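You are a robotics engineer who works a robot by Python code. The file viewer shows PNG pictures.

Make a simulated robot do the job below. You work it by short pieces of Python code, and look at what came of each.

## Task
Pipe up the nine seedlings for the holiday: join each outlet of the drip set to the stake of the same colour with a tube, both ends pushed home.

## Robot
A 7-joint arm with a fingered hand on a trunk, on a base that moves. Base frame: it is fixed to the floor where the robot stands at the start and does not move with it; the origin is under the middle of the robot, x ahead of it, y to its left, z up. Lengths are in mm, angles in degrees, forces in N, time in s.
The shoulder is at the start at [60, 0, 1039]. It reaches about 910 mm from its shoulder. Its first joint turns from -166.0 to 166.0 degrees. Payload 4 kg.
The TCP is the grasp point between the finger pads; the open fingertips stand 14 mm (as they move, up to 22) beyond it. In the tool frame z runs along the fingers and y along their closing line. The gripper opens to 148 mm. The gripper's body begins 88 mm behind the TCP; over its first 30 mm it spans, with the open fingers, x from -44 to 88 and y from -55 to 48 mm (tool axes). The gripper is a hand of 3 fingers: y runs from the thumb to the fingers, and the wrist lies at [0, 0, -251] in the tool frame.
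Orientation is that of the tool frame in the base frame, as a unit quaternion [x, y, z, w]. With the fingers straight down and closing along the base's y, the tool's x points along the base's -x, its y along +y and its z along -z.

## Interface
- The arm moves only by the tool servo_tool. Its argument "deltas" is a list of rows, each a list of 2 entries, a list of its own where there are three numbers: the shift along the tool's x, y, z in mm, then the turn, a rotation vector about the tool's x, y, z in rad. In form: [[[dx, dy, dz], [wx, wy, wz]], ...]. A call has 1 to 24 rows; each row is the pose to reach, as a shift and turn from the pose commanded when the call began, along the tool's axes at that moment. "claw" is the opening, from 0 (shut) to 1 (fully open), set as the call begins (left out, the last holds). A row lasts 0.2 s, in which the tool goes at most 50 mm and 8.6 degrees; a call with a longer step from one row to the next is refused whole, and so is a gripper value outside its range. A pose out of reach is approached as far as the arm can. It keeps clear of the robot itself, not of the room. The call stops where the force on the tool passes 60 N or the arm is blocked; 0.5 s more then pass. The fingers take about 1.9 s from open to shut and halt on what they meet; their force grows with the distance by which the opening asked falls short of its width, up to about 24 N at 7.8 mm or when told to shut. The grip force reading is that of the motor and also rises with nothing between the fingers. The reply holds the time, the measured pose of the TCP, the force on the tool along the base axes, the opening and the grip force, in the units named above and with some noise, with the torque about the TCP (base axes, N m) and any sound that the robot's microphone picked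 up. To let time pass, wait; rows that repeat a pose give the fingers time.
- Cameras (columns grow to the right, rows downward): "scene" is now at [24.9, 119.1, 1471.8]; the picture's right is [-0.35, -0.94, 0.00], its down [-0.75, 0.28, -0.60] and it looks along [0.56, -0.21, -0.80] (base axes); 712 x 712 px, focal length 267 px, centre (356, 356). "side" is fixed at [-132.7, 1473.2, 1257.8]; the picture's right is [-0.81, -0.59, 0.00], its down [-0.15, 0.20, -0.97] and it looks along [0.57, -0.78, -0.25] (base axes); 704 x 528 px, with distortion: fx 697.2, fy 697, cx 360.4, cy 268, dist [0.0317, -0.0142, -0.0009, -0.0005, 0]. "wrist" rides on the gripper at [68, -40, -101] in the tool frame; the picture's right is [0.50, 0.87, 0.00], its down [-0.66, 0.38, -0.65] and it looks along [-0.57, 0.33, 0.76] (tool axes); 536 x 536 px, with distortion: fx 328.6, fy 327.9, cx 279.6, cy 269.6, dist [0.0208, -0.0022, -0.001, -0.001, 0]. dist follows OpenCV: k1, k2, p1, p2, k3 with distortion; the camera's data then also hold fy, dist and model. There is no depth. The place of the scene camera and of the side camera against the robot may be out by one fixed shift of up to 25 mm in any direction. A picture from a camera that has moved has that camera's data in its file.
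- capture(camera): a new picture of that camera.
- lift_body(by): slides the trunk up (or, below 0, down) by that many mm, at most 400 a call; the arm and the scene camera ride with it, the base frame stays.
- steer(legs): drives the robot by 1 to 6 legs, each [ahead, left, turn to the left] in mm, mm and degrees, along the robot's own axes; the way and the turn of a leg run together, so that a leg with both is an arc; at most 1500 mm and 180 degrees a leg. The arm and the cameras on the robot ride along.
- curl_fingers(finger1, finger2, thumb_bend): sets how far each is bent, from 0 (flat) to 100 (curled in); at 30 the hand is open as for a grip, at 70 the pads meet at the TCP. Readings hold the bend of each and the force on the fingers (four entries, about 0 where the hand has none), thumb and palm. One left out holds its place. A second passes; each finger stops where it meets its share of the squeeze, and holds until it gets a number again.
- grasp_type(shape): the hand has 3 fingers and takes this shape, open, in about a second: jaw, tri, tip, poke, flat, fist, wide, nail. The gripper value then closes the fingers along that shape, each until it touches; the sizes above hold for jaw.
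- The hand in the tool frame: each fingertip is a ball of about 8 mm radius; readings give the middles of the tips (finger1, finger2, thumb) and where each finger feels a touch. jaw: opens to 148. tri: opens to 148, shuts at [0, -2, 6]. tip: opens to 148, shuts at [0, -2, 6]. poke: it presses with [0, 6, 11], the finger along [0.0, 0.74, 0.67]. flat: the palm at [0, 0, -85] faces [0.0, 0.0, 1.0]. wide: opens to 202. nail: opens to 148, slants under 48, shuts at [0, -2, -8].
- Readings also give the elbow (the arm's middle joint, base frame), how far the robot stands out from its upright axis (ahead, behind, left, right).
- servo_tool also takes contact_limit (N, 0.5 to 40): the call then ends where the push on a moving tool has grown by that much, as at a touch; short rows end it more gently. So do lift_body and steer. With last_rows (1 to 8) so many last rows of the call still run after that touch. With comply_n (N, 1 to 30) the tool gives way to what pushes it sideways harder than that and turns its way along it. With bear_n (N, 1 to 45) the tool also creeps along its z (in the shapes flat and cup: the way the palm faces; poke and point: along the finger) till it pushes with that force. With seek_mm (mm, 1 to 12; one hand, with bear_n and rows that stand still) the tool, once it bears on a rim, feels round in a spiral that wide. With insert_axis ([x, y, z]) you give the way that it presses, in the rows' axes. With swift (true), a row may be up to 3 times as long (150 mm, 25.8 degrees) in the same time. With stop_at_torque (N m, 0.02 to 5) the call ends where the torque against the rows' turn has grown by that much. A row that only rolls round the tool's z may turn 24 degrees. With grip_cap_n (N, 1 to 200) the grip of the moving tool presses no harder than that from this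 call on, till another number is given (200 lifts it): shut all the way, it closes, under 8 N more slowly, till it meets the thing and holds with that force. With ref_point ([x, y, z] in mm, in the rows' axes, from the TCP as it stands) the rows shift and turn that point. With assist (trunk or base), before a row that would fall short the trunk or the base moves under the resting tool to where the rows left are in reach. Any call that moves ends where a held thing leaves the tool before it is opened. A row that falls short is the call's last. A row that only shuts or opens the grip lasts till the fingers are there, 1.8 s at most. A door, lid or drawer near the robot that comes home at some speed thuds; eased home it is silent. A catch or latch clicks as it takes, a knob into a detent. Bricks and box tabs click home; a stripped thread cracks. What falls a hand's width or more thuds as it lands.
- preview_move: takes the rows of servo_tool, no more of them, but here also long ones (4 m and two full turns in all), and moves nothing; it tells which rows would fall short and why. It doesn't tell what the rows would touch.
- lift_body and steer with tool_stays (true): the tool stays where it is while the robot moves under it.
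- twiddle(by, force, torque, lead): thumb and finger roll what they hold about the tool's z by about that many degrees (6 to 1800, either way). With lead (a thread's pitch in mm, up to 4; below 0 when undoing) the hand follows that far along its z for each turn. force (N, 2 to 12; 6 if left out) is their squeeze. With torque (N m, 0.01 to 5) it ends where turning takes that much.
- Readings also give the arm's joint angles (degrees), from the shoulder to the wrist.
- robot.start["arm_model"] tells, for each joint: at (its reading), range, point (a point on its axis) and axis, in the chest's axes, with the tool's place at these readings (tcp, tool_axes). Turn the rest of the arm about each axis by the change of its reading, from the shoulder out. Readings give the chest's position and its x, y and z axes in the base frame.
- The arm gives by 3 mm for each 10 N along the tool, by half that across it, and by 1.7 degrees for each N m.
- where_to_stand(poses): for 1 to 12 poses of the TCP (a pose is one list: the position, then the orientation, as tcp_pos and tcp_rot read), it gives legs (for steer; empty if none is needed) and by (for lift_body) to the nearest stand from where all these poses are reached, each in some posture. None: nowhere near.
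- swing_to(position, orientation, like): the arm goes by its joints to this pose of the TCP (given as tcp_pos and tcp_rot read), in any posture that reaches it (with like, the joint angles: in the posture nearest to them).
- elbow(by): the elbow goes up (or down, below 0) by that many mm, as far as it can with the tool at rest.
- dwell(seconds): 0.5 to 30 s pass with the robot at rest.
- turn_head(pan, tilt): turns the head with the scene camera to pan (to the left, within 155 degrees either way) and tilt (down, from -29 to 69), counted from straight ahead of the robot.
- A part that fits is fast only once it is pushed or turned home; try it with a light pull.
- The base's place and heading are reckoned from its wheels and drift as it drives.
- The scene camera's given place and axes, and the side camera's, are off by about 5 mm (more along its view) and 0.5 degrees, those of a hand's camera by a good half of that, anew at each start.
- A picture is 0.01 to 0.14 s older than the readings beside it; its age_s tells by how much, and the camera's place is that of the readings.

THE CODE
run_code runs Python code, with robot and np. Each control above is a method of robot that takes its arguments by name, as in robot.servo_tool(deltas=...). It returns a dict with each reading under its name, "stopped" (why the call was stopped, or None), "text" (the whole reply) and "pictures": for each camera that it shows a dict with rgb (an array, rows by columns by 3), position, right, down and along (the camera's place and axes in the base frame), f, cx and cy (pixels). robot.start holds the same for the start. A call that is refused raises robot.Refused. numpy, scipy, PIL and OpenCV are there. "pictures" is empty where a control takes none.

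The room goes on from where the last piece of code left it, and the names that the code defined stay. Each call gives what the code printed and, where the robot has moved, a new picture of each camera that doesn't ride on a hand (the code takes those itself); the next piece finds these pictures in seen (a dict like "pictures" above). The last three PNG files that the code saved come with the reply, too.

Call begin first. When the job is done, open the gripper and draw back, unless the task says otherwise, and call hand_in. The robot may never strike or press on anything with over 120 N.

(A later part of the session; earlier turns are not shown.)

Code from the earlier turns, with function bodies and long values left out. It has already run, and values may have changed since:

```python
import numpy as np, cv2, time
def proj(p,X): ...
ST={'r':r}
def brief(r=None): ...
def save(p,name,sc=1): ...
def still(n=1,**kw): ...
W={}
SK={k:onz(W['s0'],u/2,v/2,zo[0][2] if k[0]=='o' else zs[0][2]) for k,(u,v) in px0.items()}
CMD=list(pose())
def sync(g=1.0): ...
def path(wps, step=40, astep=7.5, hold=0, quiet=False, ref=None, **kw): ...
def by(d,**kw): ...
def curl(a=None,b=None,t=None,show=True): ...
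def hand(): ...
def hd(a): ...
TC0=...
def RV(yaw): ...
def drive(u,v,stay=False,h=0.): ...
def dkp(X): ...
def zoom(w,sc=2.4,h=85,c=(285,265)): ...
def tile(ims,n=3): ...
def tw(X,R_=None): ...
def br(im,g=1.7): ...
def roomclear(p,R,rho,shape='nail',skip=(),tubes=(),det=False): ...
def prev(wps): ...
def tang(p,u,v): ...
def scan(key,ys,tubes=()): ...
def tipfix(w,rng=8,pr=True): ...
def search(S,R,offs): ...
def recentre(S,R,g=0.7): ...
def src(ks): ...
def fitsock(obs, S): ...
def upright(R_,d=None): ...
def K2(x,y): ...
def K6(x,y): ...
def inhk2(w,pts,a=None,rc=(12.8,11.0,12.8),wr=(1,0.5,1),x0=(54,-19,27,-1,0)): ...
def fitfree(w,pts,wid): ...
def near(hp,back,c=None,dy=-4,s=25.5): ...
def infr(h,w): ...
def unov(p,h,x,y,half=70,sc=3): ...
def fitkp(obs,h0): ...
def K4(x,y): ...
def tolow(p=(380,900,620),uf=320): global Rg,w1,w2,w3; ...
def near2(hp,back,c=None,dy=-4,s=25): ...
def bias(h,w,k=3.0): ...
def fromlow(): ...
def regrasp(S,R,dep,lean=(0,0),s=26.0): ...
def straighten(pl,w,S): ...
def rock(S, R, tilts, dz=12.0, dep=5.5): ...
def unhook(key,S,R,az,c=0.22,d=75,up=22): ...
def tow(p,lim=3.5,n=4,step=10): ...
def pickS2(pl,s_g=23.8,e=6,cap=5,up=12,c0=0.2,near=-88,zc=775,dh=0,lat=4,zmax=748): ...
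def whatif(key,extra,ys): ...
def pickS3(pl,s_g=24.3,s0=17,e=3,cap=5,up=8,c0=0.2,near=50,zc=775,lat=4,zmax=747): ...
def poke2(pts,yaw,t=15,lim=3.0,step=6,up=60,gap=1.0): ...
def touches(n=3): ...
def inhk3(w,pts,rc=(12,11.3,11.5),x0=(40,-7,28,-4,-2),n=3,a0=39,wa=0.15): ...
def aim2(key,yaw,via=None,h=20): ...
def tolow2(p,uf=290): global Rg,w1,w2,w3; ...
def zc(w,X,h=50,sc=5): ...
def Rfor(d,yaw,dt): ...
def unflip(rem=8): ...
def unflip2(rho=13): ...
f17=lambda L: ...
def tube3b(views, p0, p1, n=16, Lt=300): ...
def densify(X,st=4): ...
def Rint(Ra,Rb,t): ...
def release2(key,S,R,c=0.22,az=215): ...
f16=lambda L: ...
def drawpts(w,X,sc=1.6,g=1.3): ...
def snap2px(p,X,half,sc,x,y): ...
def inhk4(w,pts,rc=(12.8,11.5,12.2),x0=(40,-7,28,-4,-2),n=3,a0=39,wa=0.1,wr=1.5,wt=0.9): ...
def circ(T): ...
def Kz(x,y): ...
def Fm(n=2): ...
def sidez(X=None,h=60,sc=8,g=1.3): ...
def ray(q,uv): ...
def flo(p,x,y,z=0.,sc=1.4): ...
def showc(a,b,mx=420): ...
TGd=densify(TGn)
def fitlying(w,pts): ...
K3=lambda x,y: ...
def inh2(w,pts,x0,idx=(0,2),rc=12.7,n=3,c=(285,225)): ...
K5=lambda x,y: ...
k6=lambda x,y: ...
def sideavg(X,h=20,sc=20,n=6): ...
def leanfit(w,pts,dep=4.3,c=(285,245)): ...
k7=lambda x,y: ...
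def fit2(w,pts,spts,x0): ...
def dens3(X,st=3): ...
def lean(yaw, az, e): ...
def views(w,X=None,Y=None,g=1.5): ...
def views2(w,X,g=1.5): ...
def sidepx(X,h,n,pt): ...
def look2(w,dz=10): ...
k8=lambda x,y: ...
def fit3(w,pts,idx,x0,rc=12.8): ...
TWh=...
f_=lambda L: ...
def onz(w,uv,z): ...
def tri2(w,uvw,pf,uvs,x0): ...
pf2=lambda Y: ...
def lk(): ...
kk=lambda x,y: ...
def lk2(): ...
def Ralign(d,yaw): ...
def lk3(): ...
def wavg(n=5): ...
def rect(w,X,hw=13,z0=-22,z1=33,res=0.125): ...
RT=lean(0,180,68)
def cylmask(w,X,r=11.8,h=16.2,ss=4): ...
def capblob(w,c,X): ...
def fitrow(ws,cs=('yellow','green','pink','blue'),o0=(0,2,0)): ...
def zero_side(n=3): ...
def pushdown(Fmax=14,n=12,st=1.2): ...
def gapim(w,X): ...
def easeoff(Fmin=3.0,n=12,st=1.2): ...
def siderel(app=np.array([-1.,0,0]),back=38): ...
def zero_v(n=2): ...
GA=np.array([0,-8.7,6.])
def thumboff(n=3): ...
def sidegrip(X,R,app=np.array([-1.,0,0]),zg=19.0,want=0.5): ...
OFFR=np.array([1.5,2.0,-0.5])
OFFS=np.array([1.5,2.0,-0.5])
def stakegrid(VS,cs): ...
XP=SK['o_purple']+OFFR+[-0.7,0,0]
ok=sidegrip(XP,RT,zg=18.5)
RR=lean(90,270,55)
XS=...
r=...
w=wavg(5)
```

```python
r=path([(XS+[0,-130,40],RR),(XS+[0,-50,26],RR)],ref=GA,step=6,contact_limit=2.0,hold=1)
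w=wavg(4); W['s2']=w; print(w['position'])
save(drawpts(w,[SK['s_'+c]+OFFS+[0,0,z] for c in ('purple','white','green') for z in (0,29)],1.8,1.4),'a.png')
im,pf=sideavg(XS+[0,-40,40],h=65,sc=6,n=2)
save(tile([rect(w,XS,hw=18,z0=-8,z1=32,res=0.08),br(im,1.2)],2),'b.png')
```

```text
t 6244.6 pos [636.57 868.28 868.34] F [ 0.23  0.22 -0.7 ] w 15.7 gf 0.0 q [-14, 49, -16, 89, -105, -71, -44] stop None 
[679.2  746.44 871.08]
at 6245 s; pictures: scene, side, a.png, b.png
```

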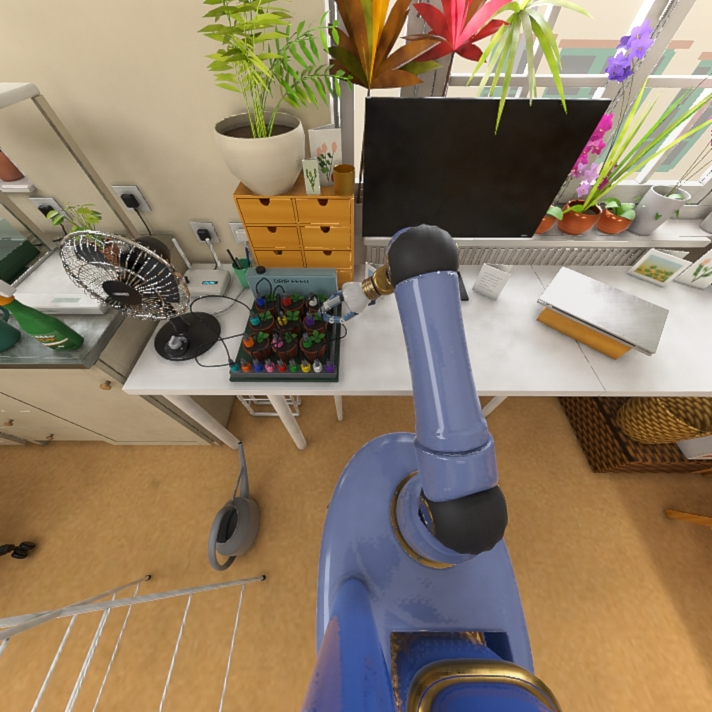

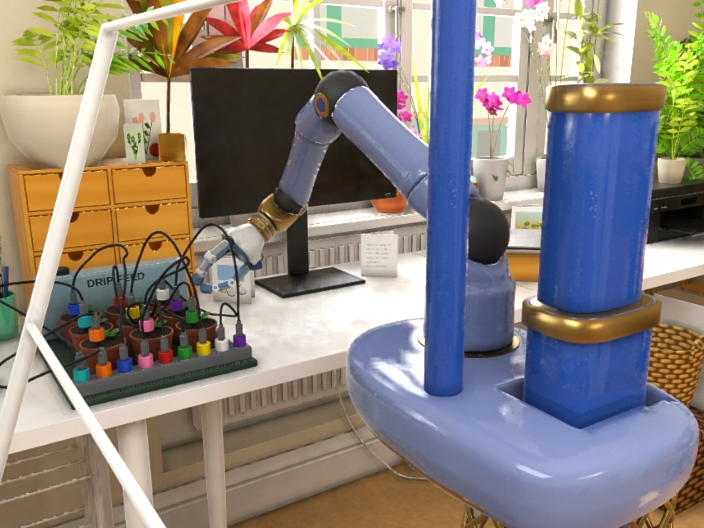

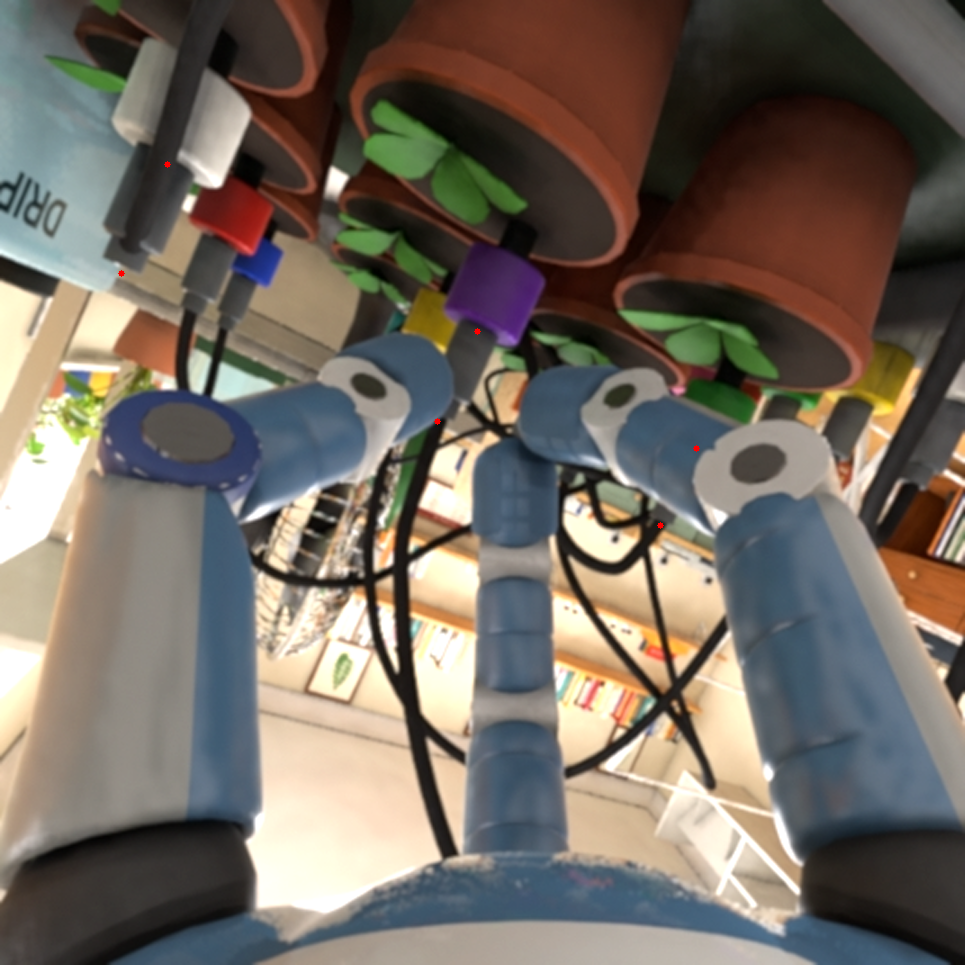

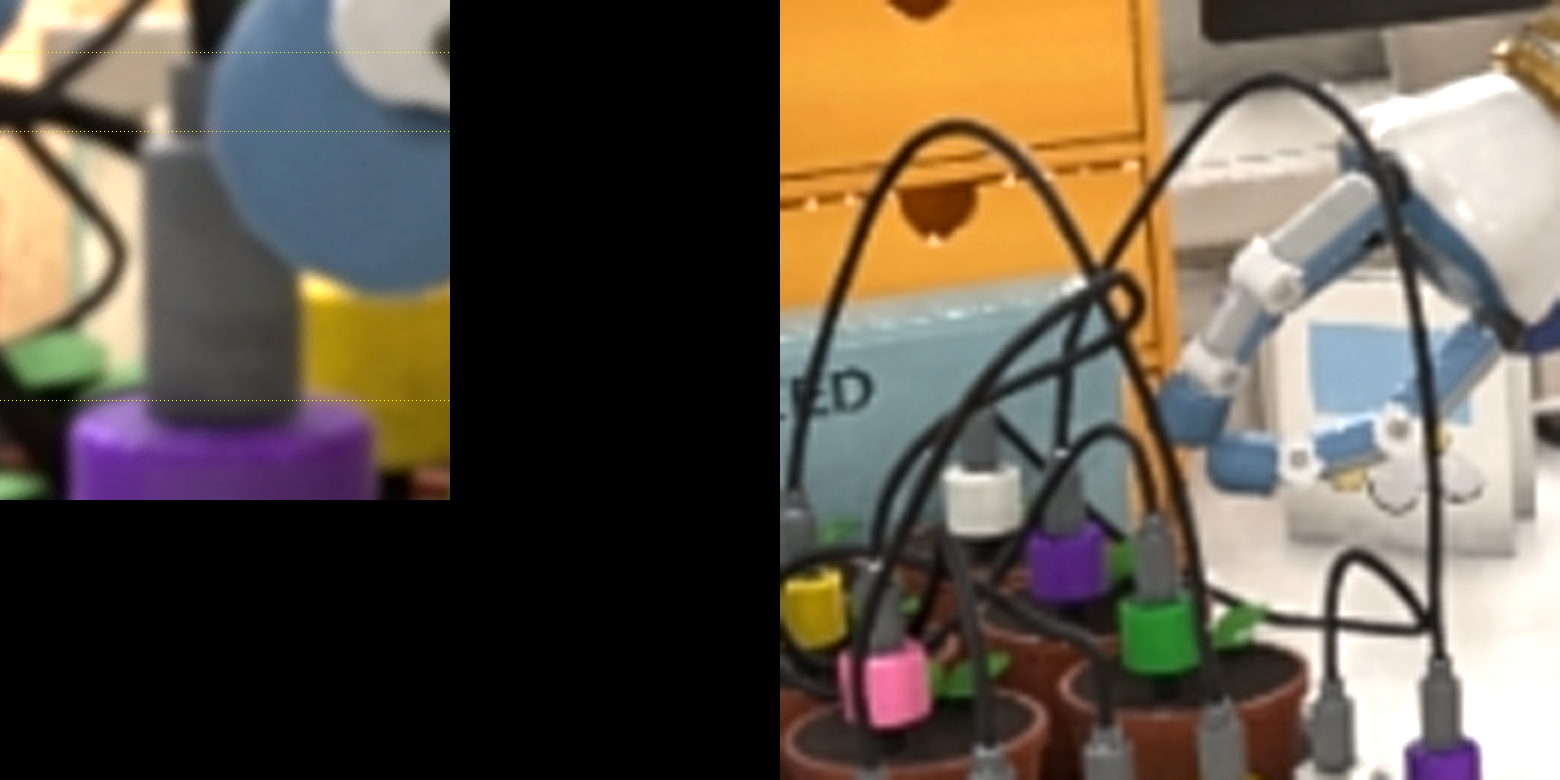

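```python
AP=np.array([0,-1.,0])
ok=sidegrip(XS+[0,-1.5,0],RR,app=AP,zg=17.0); print(ok)
w=wavg(2); save(tile([gapim(w,XS),br(zoom(w,3.3,75,(280,225)),1.5)],2),'a.png',1.4)
```

```text
at [ 0.4 -0.9  0.1]
  tips [[7.2, 5.3, 6.7], [-9.0, 5.2, 6.0], [-0.2, -23.4, 4.8]] ff [1.0, 0.0, 0.1, 0.0, 0.0, 0.1] gf 0.9 touch [[4.3, -0.4, 6.8], None, None] F [-0.95 -0.56  0.4 ]
thumb off [0.2 7.3 1.1] move 1.2
F [0.98 0.02 0.7 ]
  tips [[7.3, 3.8, 5.4], [-8.1, 3.6, 6.0], [0.3, -19.0, 9.1]] ff [3.4, 2.5, 0.0, 0.0, 6.0, 0.0] gf 5.6 touch [[4.6, -1.0, 7.9], [-3.9, 0.2, 5.4], [0.4, -13.9, 9.3]] F [ 1.44 -1.2   1.5 ]
F [ 0.76 -0.91  2.35]
  tips [[6.8, 3.1, 6.2], [-7.6, 3.9, 4.9], [0.2, -20.7, 8.3]] ff [3.6, 2.9, 0.0, 0.0, 5.9, 0.0] gf 5.6 touch [[5.3, -1.5, 7.9], [-4.3, -1.4, 5.6], [0.0, -13.7, 9.1]] F [ 0.5  -1.31  3.2 ]
True
at 6256 s; pictures: scene, side, a.png
```

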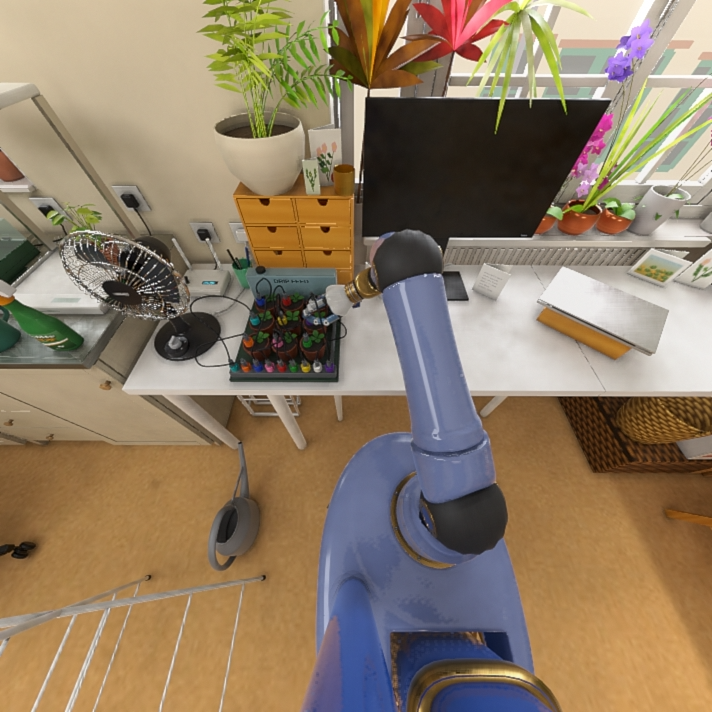

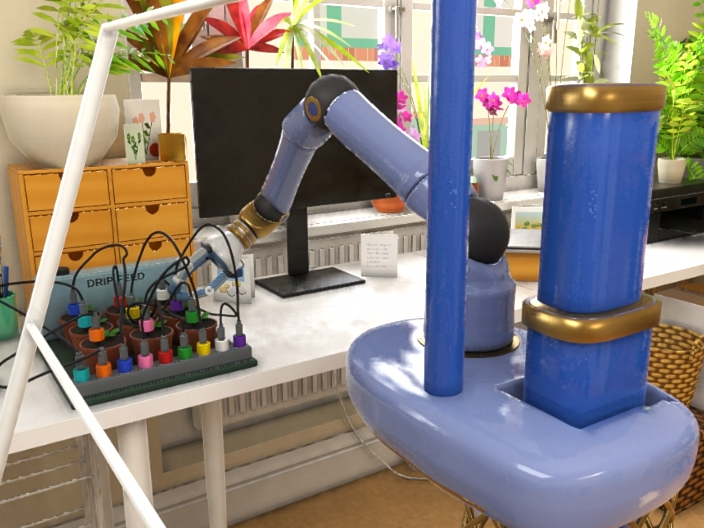

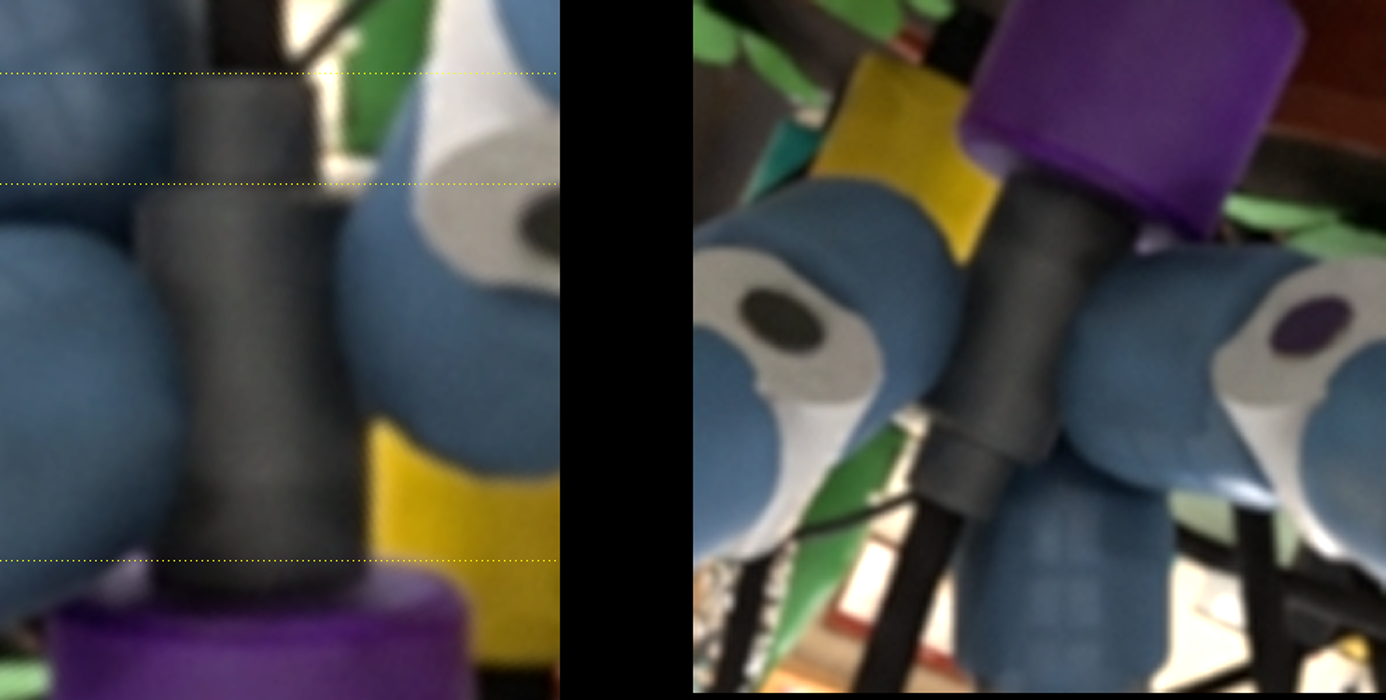

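```python
w=wavg(2); ims=[gapim(w,XS)]
curl(71,71,69.0); zero_v(2)
pushdown(14,n=12); w=wavg(2); ims.append(gapim(w,XS))
easeoff(4.5); curl(69.5,69.5,62.0,show=False); sync(); w=wavg(2); ims.append(gapim(w,XS))
by(CMD[1]@np.array([0,1.5,0])+[0,0,2.5],step=1.5,quiet=True); curl(None,None,61.0)
r=by([0,-45,8],step=4,contact_limit=2.5)
save(tile(ims,3),'a.png',1.3)
```

```text
tips [[6.4, 5.3, 5.3], [-6.7, 5.7, 5.5], [0.4, -16.0, 8.3]] ff [7.0, 9.8, 0.0, 0.0, 18.7, 0.0] gf 17.4 touch [[3.2, 2.0, 6.2], [-3.5, 1.8, 5.8], [1.9, -11.5, 6.3]] F [5.86 1.64 4.5 ]
F [1.59 0.25 5.  ]
[(1.2, -0.7, [-0.8, 0.3, 5.3]), (2.4, -1.0, [-0.9, -1.8, 8.4]), (3.6, -0.6, [-1.1, -1.1, 9.1]), (4.8, -1.2, [1.0, -0.9, 11.9]), (6.0, -1.4, [1.1, -0.4, 13.5]), (7.2, -1.2, [2.2, -0.9, 15.9])]
  tips [[5.8, 5.0, 6.4], [-8.3, 6.3, 6.4], [0.5, -16.1, 6.5]] ff [13.0, 8.6, 0.1, 0.0, 20.2, 0.0] gf 20.5 touch [[3.9, 1.6, 8.3], [-4.6, 2.0, 5.4], [0.2, -11.6, 6.3]] F [ 2.17 -0.86 15.9 ]
[14.0, 11.4, 8.3, 6.9, 4.4]
  tips [[9.8, 5.3, 6.6], [-9.2, 4.6, 6.5], [0.5, -25.2, 5.4]] ff [0.1, 0.0, 0.0, 0.1, 0.1, 0.0] gf 0.1 touch None F [ 0.66 -0.46 -0.7 ]
t 6274.1 pos [637.82 869.63 868.74] F [-0.37 -0.62  0.5 ] w 15.7 gf 0.1 q [-14, 49, -15, 89, -105, -71, -43] stop None
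at 6274 s; pictures: scene, side, a.png
```

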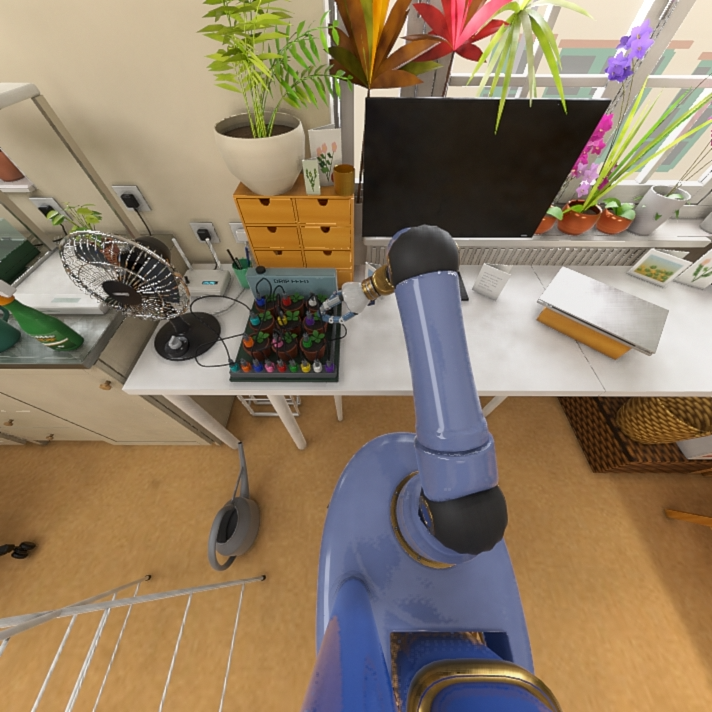

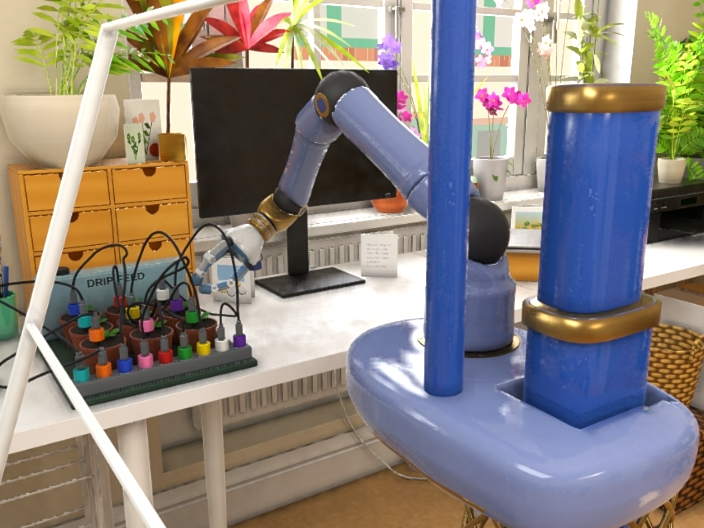

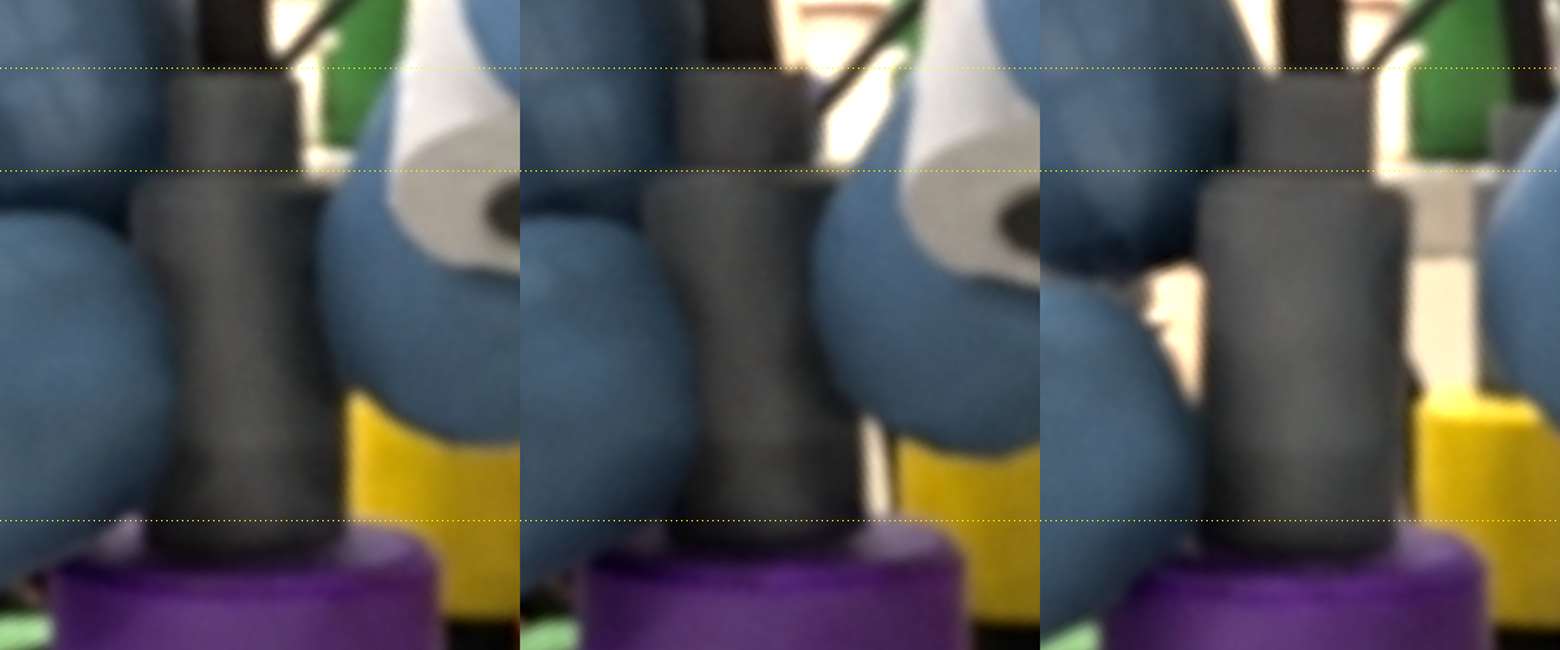

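```python
TPn=dens3(np.array([(501,855,823),(497,850,870),(500,848,920),(520,855,965),(560,875,986),(600,900,965),(628,915,925),(643,921,885),(645,922,868)],float),6)
v1=W['v1']; 
im=drawpts(v1,TPn,1.5,1.4); 
for T_ in (TWh,TGd):
    for q in proj(v1,np.array(T_)): cv2.circle(im,(int((q[0]+.5)*1.5),int((q[1]+.5)*1.5)),2,(0,255,255),-1)
im2,pf=sideavg(np.array([570,890,890.]),h=67,sc=6,n=2)
for T_,c_ in ((TPn,(255,0,0)),(TWh,(0,255,255)),(TGd,(0,255,0))):
    for q in pf(np.array(T_)): cv2.circle(im2,(int(q[0]),int(q[1])),2,c_,-1)
save(tile([im,br(im2,1.2)],2),'a.png')
for az in (270,285,300,315):
    row=[]
    for e in (35,45,55):
        R_=lean(az-180,az,e); p_=SK['s_green']+[0,0,17]-R_@GA
        row.append((e,[roomclear(p_,R_,(10,10,25),'tri',skip=('s_green',),tubes=[T_])[:2] for T_ in (TPn,TWh,TGd[:-3] if np.linalg.norm(TGd[-1]-SK['s_green'])<60 else TGd[3:])]))
    print(az,row)
```

```text
270 [(35, [(-8.5, 'tube0'), (-0.4, 'tube0'), (12.0, 'tube0')]), (45, [(-3.6, 'tube0'), (-7.9, 'tube0'), (11.9, 'tube0')]), (55, [(2.9, 'tube0'), (-8.7, 'tube0'), (11.8, 'tube0')])]
285 [(35, [(1.9, 'tube0'), (4.6, 'tube0'), (9.9, 'tube0')]), (45, [(11.1, 'tube0'), (-2.7, 'tube0'), (12.0, 'tube0')]), (55, [(22.6, 'tube0'), (-11.0, 'tube0'), (12.2, 'tube0')])]
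300 [(35, [(-2.6, 'tube0'), (11.8, 'tube0'), (4.1, 'tube0')]), (45, [(11.8, 'tube0'), (4.8, 'tube0'), (8.7, 'tube0')]), (55, [(17.9, 'plugs_purple'), (-0.4, 'tube0'), (12.2, 'tube0')])]
315 [(35, [(-9.4, 'tube0'), (21.4, 'tube0'), (-4.2, 'tube0')]), (45, [(1.4, 'tube0'), (16.9, 'tube0'), (0.9, 'tube0')]), (55, [(7.9, 'tube0'), (12.3, 'plugs_purple'), (6.0, 'tube0')])]
at 6274 s; pictures: a.png
```

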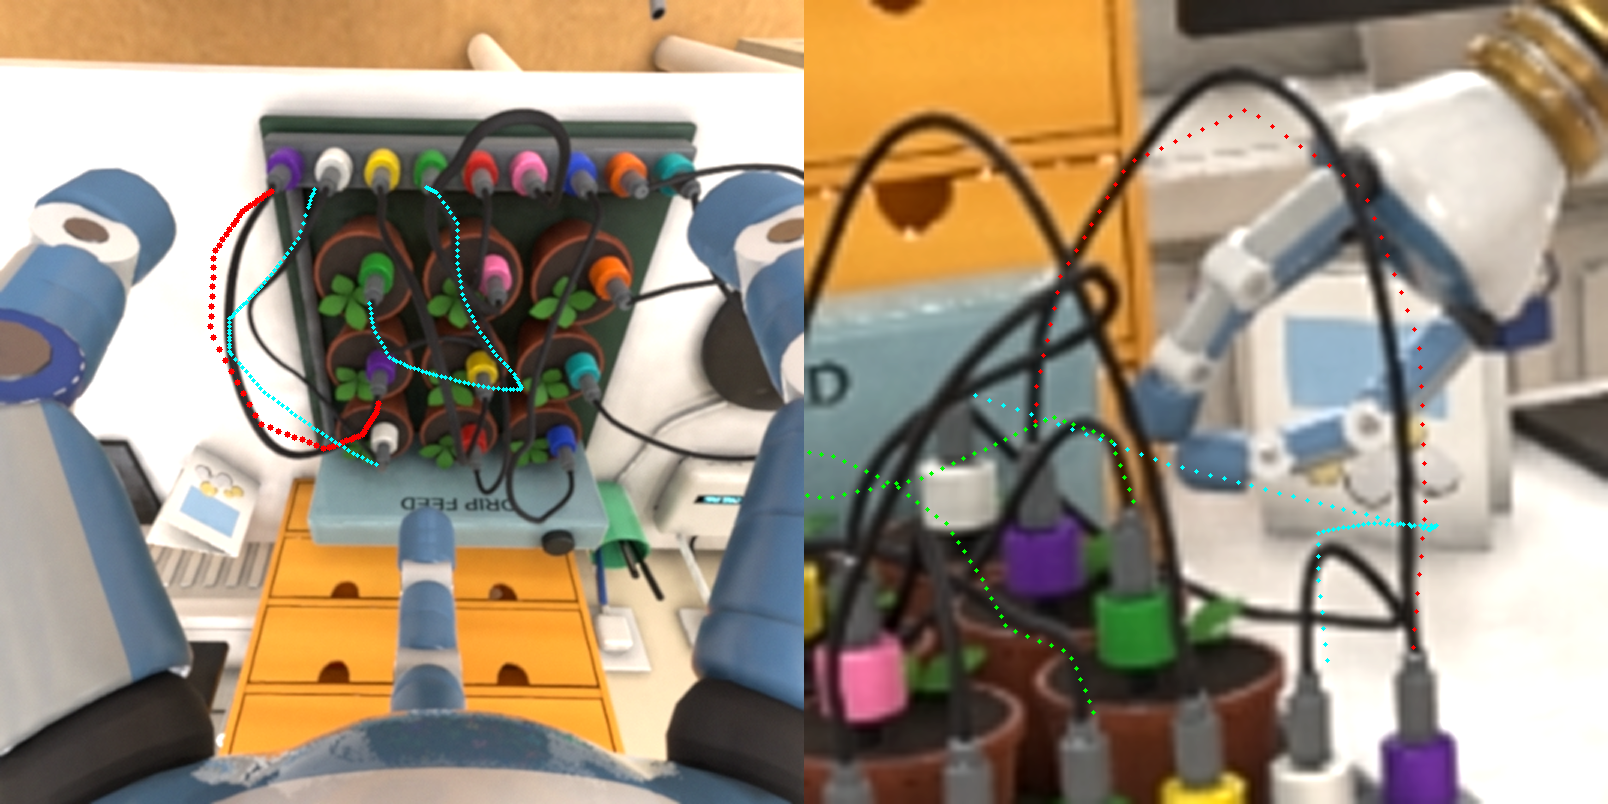

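```python
RG=lean(110,290,50); AG=hd(290)
XG=SK['s_green']+OFFS+[0,-2,-1.5]
r=path([(XS+[0,-85,30],RR),(XG+90*AG+[0,0,32],RG),(XG+48*AG+[0,0,25],RG)],ref=GA,step=6,astep=3,contact_limit=2.0,hold=1)
w=wavg(4); W['s3']=w; print(w['position'])
save(drawpts(w,[XG,XG+[0,0,29]],1.8,1.4),'a.png')
im,pf=sideavg(XG+[0,-40,40],h=65,sc=6,n=2)
save(tile([rect(w,XG,hw=18,z0=-8,z1=32,res=0.08),br(im,1.2)],2),'b.png')
```

```text
t 6280.2 pos [568.7  868.   865.94] F [-0.31  0.19  0.7 ] w 15.7 gf 0.1 q [-17, 47, -16, 90, -119, -78, -49] stop None 
[650.21 768.91 878.23]
at 6281 s; pictures: scene, side, a.png, b.png
```

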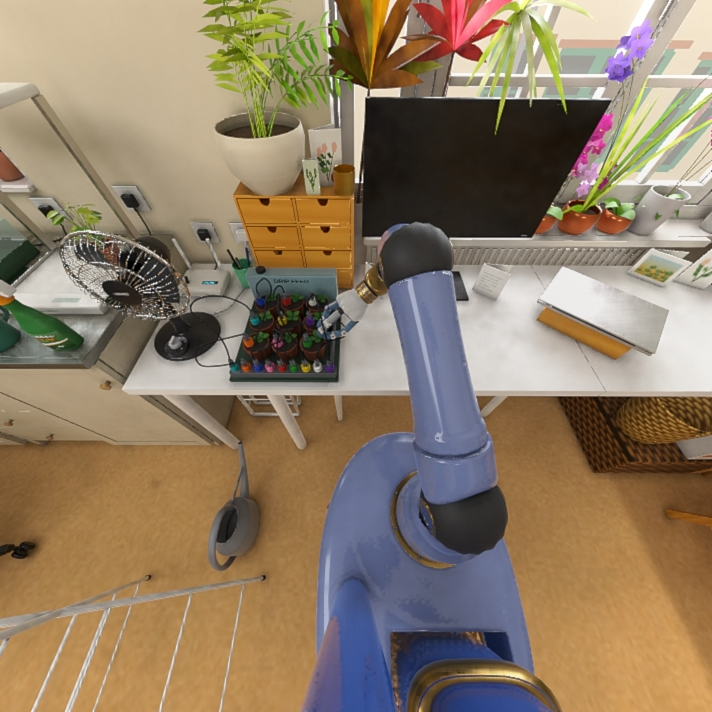

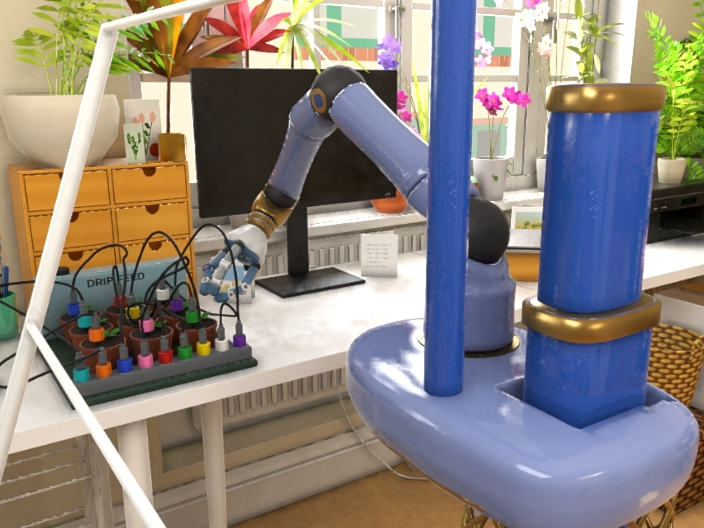

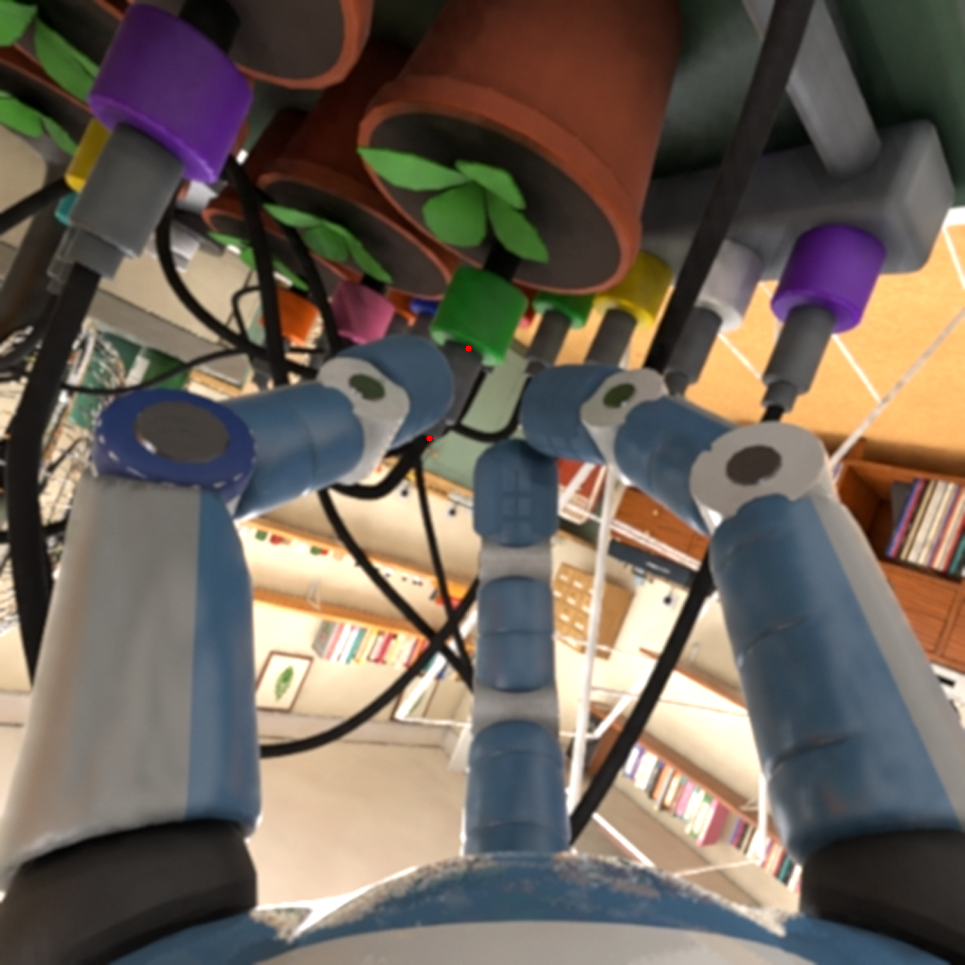

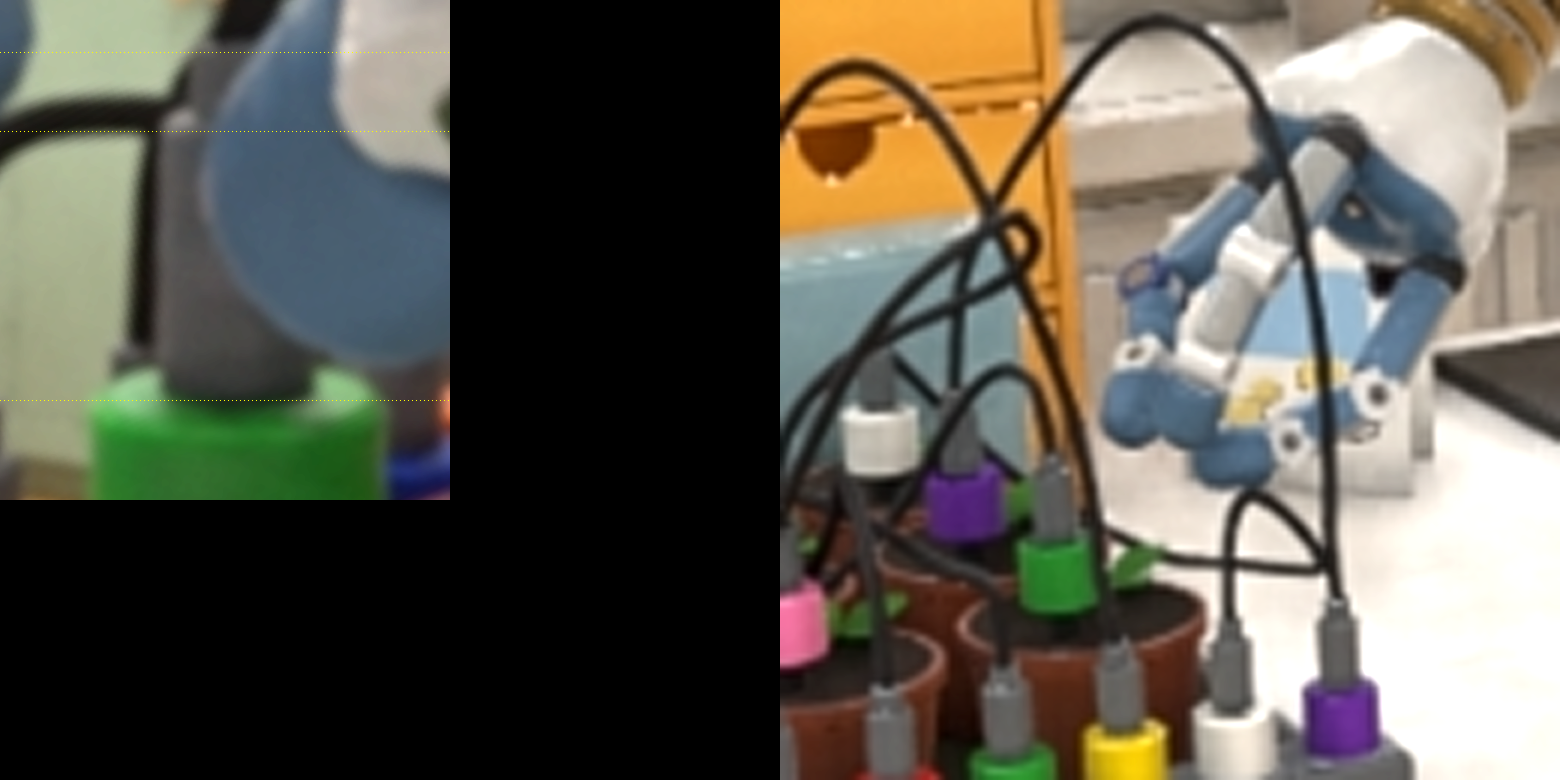

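```python
XG=XG+1.0*hd(30)
ok=sidegrip(XG,RG,app=AG,zg=18.0); print(ok)
w=wavg(2); ims=[gapim(w,XG)]
if ST['r']['finger forces'][4]>3:
    curl(71,71,68.8); zero_v(2)
    pushdown(14,n=12); w=wavg(2); ims.append(gapim(w,XG))
    easeoff(4.5); curl(69.5,69.5,62.0,show=False); sync(); w=wavg(2); ims.append(gapim(w,XG))
    by(CMD[1]@np.array([0,1.5,0])+[0,0,2.5],step=1.5,quiet=True); curl(None,None,61.0)
    r=by(48*AG+[0,0,9],step=4,contact_limit=2.5)
save(tile(ims,3),'a.png',1.3)
```

```text
at [-1.2  0.6  0.1]
  tips [[9.1, 4.7, 5.8], [-9.0, 4.5, 5.6], [0.5, -20.7, 7.4]] ff [0.6, 1.0, 0.0, 0.1, 1.7, 0.1] gf 2.0 touch [[6.2, -2.0, 7.9], [-5.1, -2.6, 6.1], [-0.3, -14.0, 6.3]] F [ 0.92 -0.78  1.7 ]
thumb off [-0.3  6.9 -1. ] move -3.0
  tips [[9.1, 4.7, 5.8], [-7.6, 5.2, 5.1], [0.0, -17.6, 5.7]] ff [0.0, 4.7, 0.0, 0.0, 7.1, 0.1] gf 5.9 touch [None, [-7.5, 1.8, 6.9], [-1.4, -12.1, 7.4]] F [2.13 1.11 1.2 ]
thumb off [-1.2  5.8  1. ] move 1.1
F [ 0.48 -0.33  0.7 ]
  tips [[7.5, 4.1, 6.3], [-8.1, 5.6, 6.7], [-0.1, -17.2, 8.0]] ff [0.9, 9.0, 0.0, 0.0, 12.1, 0.0] gf 10.7 touch [[6.4, 0.6, 13.1], [-7.2, 1.6, 7.9], [-1.3, -12.0, 9.4]] F [ 2.91 -1.51  2.5 ]
F [ 3.15 -1.78  2.85]
  tips [[7.5, 4.1, 6.3], [-7.9, 5.0, 6.7], [-0.4, -17.5, 7.6]] ff [0.0, 8.6, 0.0, 0.1, 5.5, 0.0] gf 7.4 touch [None, [-7.7, -1.2, 6.7], [-1.3, -12.3, 8.2]] F [-2.71 -2.7  -0.2 ]
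True
  tips [[7.0, 7.4, 5.0], [-10.8, 9.6, 6.7], [0.0, -11.8, 6.6]] ff [7.5, 3.2, 0.1, 0.0, 12.9, 0.0] gf 11.2 touch [[6.7, 1.2, 13.9], [-7.4, 5.5, 9.2], [-0.6, -8.2, 8.5]] F [ 4.27 -2.53 -0.2 ]
F [ 0.31 -2.78  0.3 ]
[(1.2, -0.2, [-1.0, -4.8, 3.0]), (2.4, -1.5, [-0.7, -4.2, 3.6]), (3.6, -3.0, [2.2, -5.2, 2.9]), (4.8, -3.3, [3.8, -4.2, 5.0]), (6.0, -4.0, [3.5, -4.8, 5.0]), (7.2, -5.5, [0.0, -8.4, 3.4])]
  tips [[4.8, -0.6, 4.1], [-12.7, 9.2, 6.2], [0.5, -14.1, 6.8]] ff [6.8, 0.1, 0.0, 0.1, 3.7, 0.0] gf 5.1 touch [[4.6, -4.4, 12.9], None, [-1.5, -9.8, 10.5]] F [ 0.05 -8.37  3.4 ]
[-0.1]
  tips [[8.3, 8.3, 7.4], [-6.4, 5.5, 4.9], [0.2, -23.5, 6.3]] ff [2.5, 0.2, 0.1, 0.0, 0.0, 0.1] gf 0.7 touch [[10.3, 3.0, 15.9], None, None] F [-2.82 -0.1  -0.4 ]
t 6320.3 pos [573.84 866.21 862.04] F [0.2  0.98 0.5 ] w 15.5 gf 0.0 q [-18, 48, -17, 88, -118, -78, -49] stop None
at 6320 s; pictures: scene, side, a.png
```

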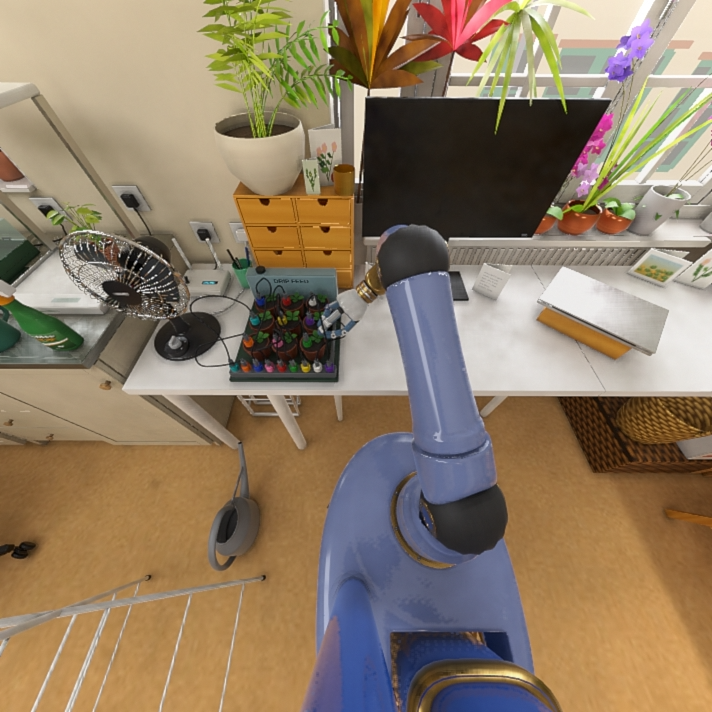

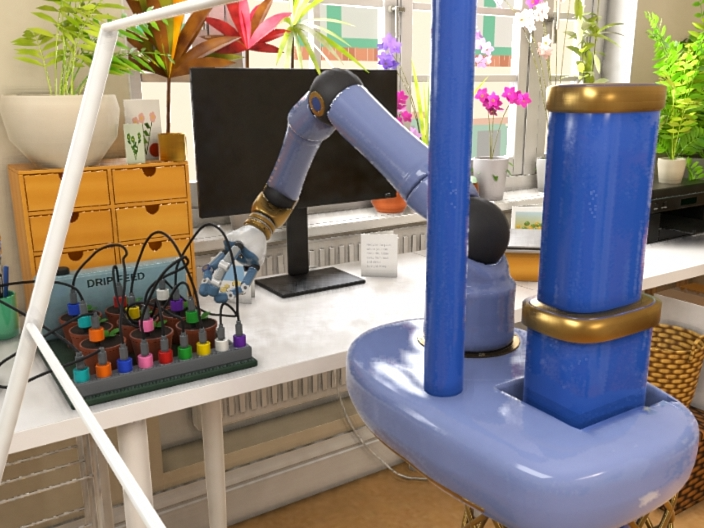

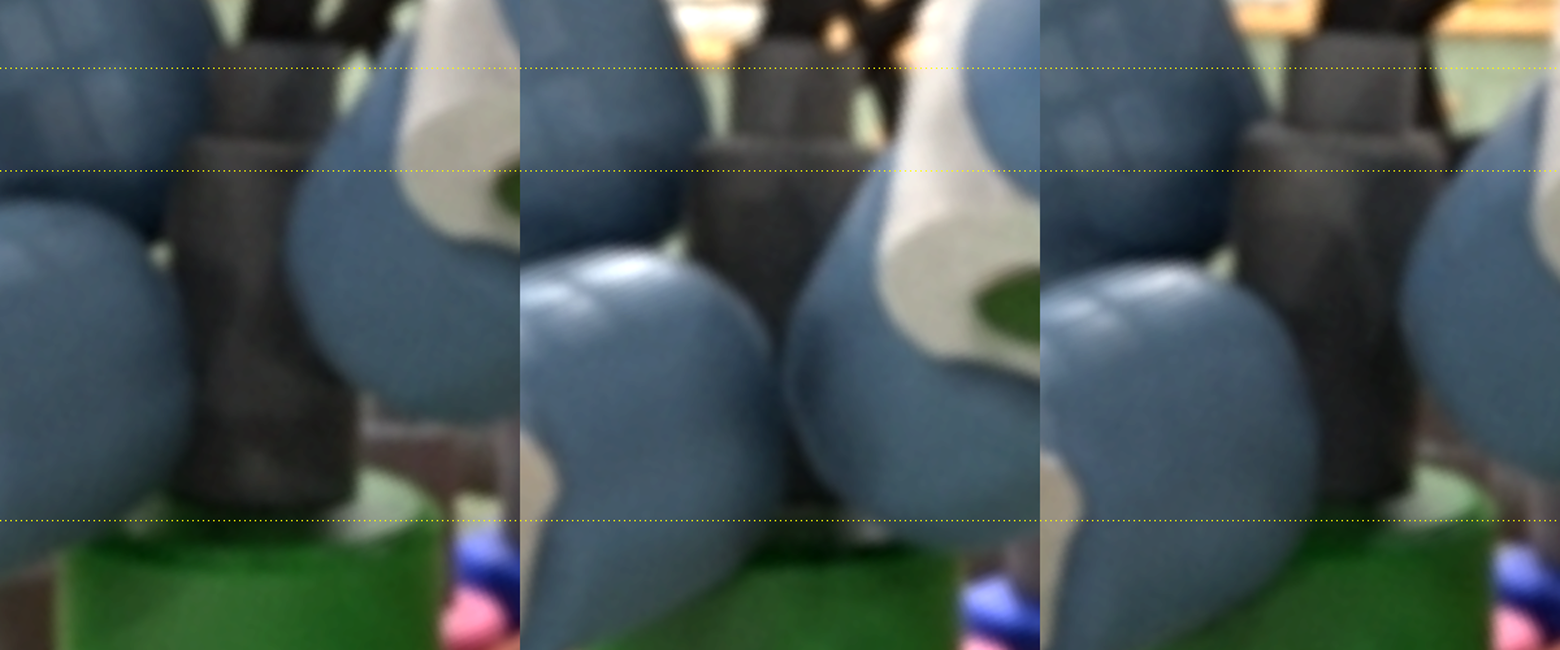

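```python
Xg=XG+[0,0,18.0]-0.3*AG
r=path([(Xg+25*AG+[0,0,2],RG)],ref=GA,step=6,contact_limit=2.5,quiet=True,hold=2)
r=path([(Xg,RG)],ref=GA,step=2.5,contact_limit=2.5,quiet=True,hold=1); print('at',(tw(GA)-Xg).round(1))
still(1,grip_cap_n=18)
for t_ in (63.5,64.5,65.5):
    curl(None,None,t_,show=False)
    if ST['r']['finger forces'][4]>1.5: break
hand(); print(thumboff(4)); zero_v(1); curl(70.5,70.5,67.8); zero_v(2); hand()
w=wavg(2); save(gapim(w,XG),'a.png',1.3)
```

```text
at [-0.8  2.5 -1.3]
  tips [[8.3, 5.3, 6.2], [-8.9, 4.3, 6.7], [0.3, -20.8, 6.7]] ff [0.4, 0.5, 0.0, 0.0, 2.1, 0.0] gf 1.6 touch [[5.7, -1.6, 8.8], [-7.2, -1.9, 5.6], [0.3, -13.5, 5.8]] F [ 1.19 -0.66  0.4 ]
[-0.15  6.55 -0.52]
F [-0.59 -0.28  0.8 ]
  tips [[7.1, 3.7, 6.5], [-7.6, 4.1, 6.4], [-1.4, -19.8, 8.2]] ff [4.5, 4.2, 0.0, 0.0, 6.6, 0.0] gf 7.2 touch [[3.5, 0.0, 9.0], [-5.1, -1.4, 5.0], [-0.1, -14.7, 7.4]] F [ 1.65 -0.22  1.6 ]
F [ 1.16 -0.84  0.4 ]
  tips [[6.9, 3.7, 6.0], [-7.9, 2.6, 6.1], [-1.4, -19.8, 8.2]] ff [4.5, 4.6, 0.0, 0.0, 6.7, 0.1] gf 7.7 touch [[3.4, -1.5, 7.5], [-5.5, -0.7, 4.7], [0.8, -14.2, 7.7]] F [ 0.56 -0.73  0.  ]
at 6331 s; pictures: scene, side, a.png
```

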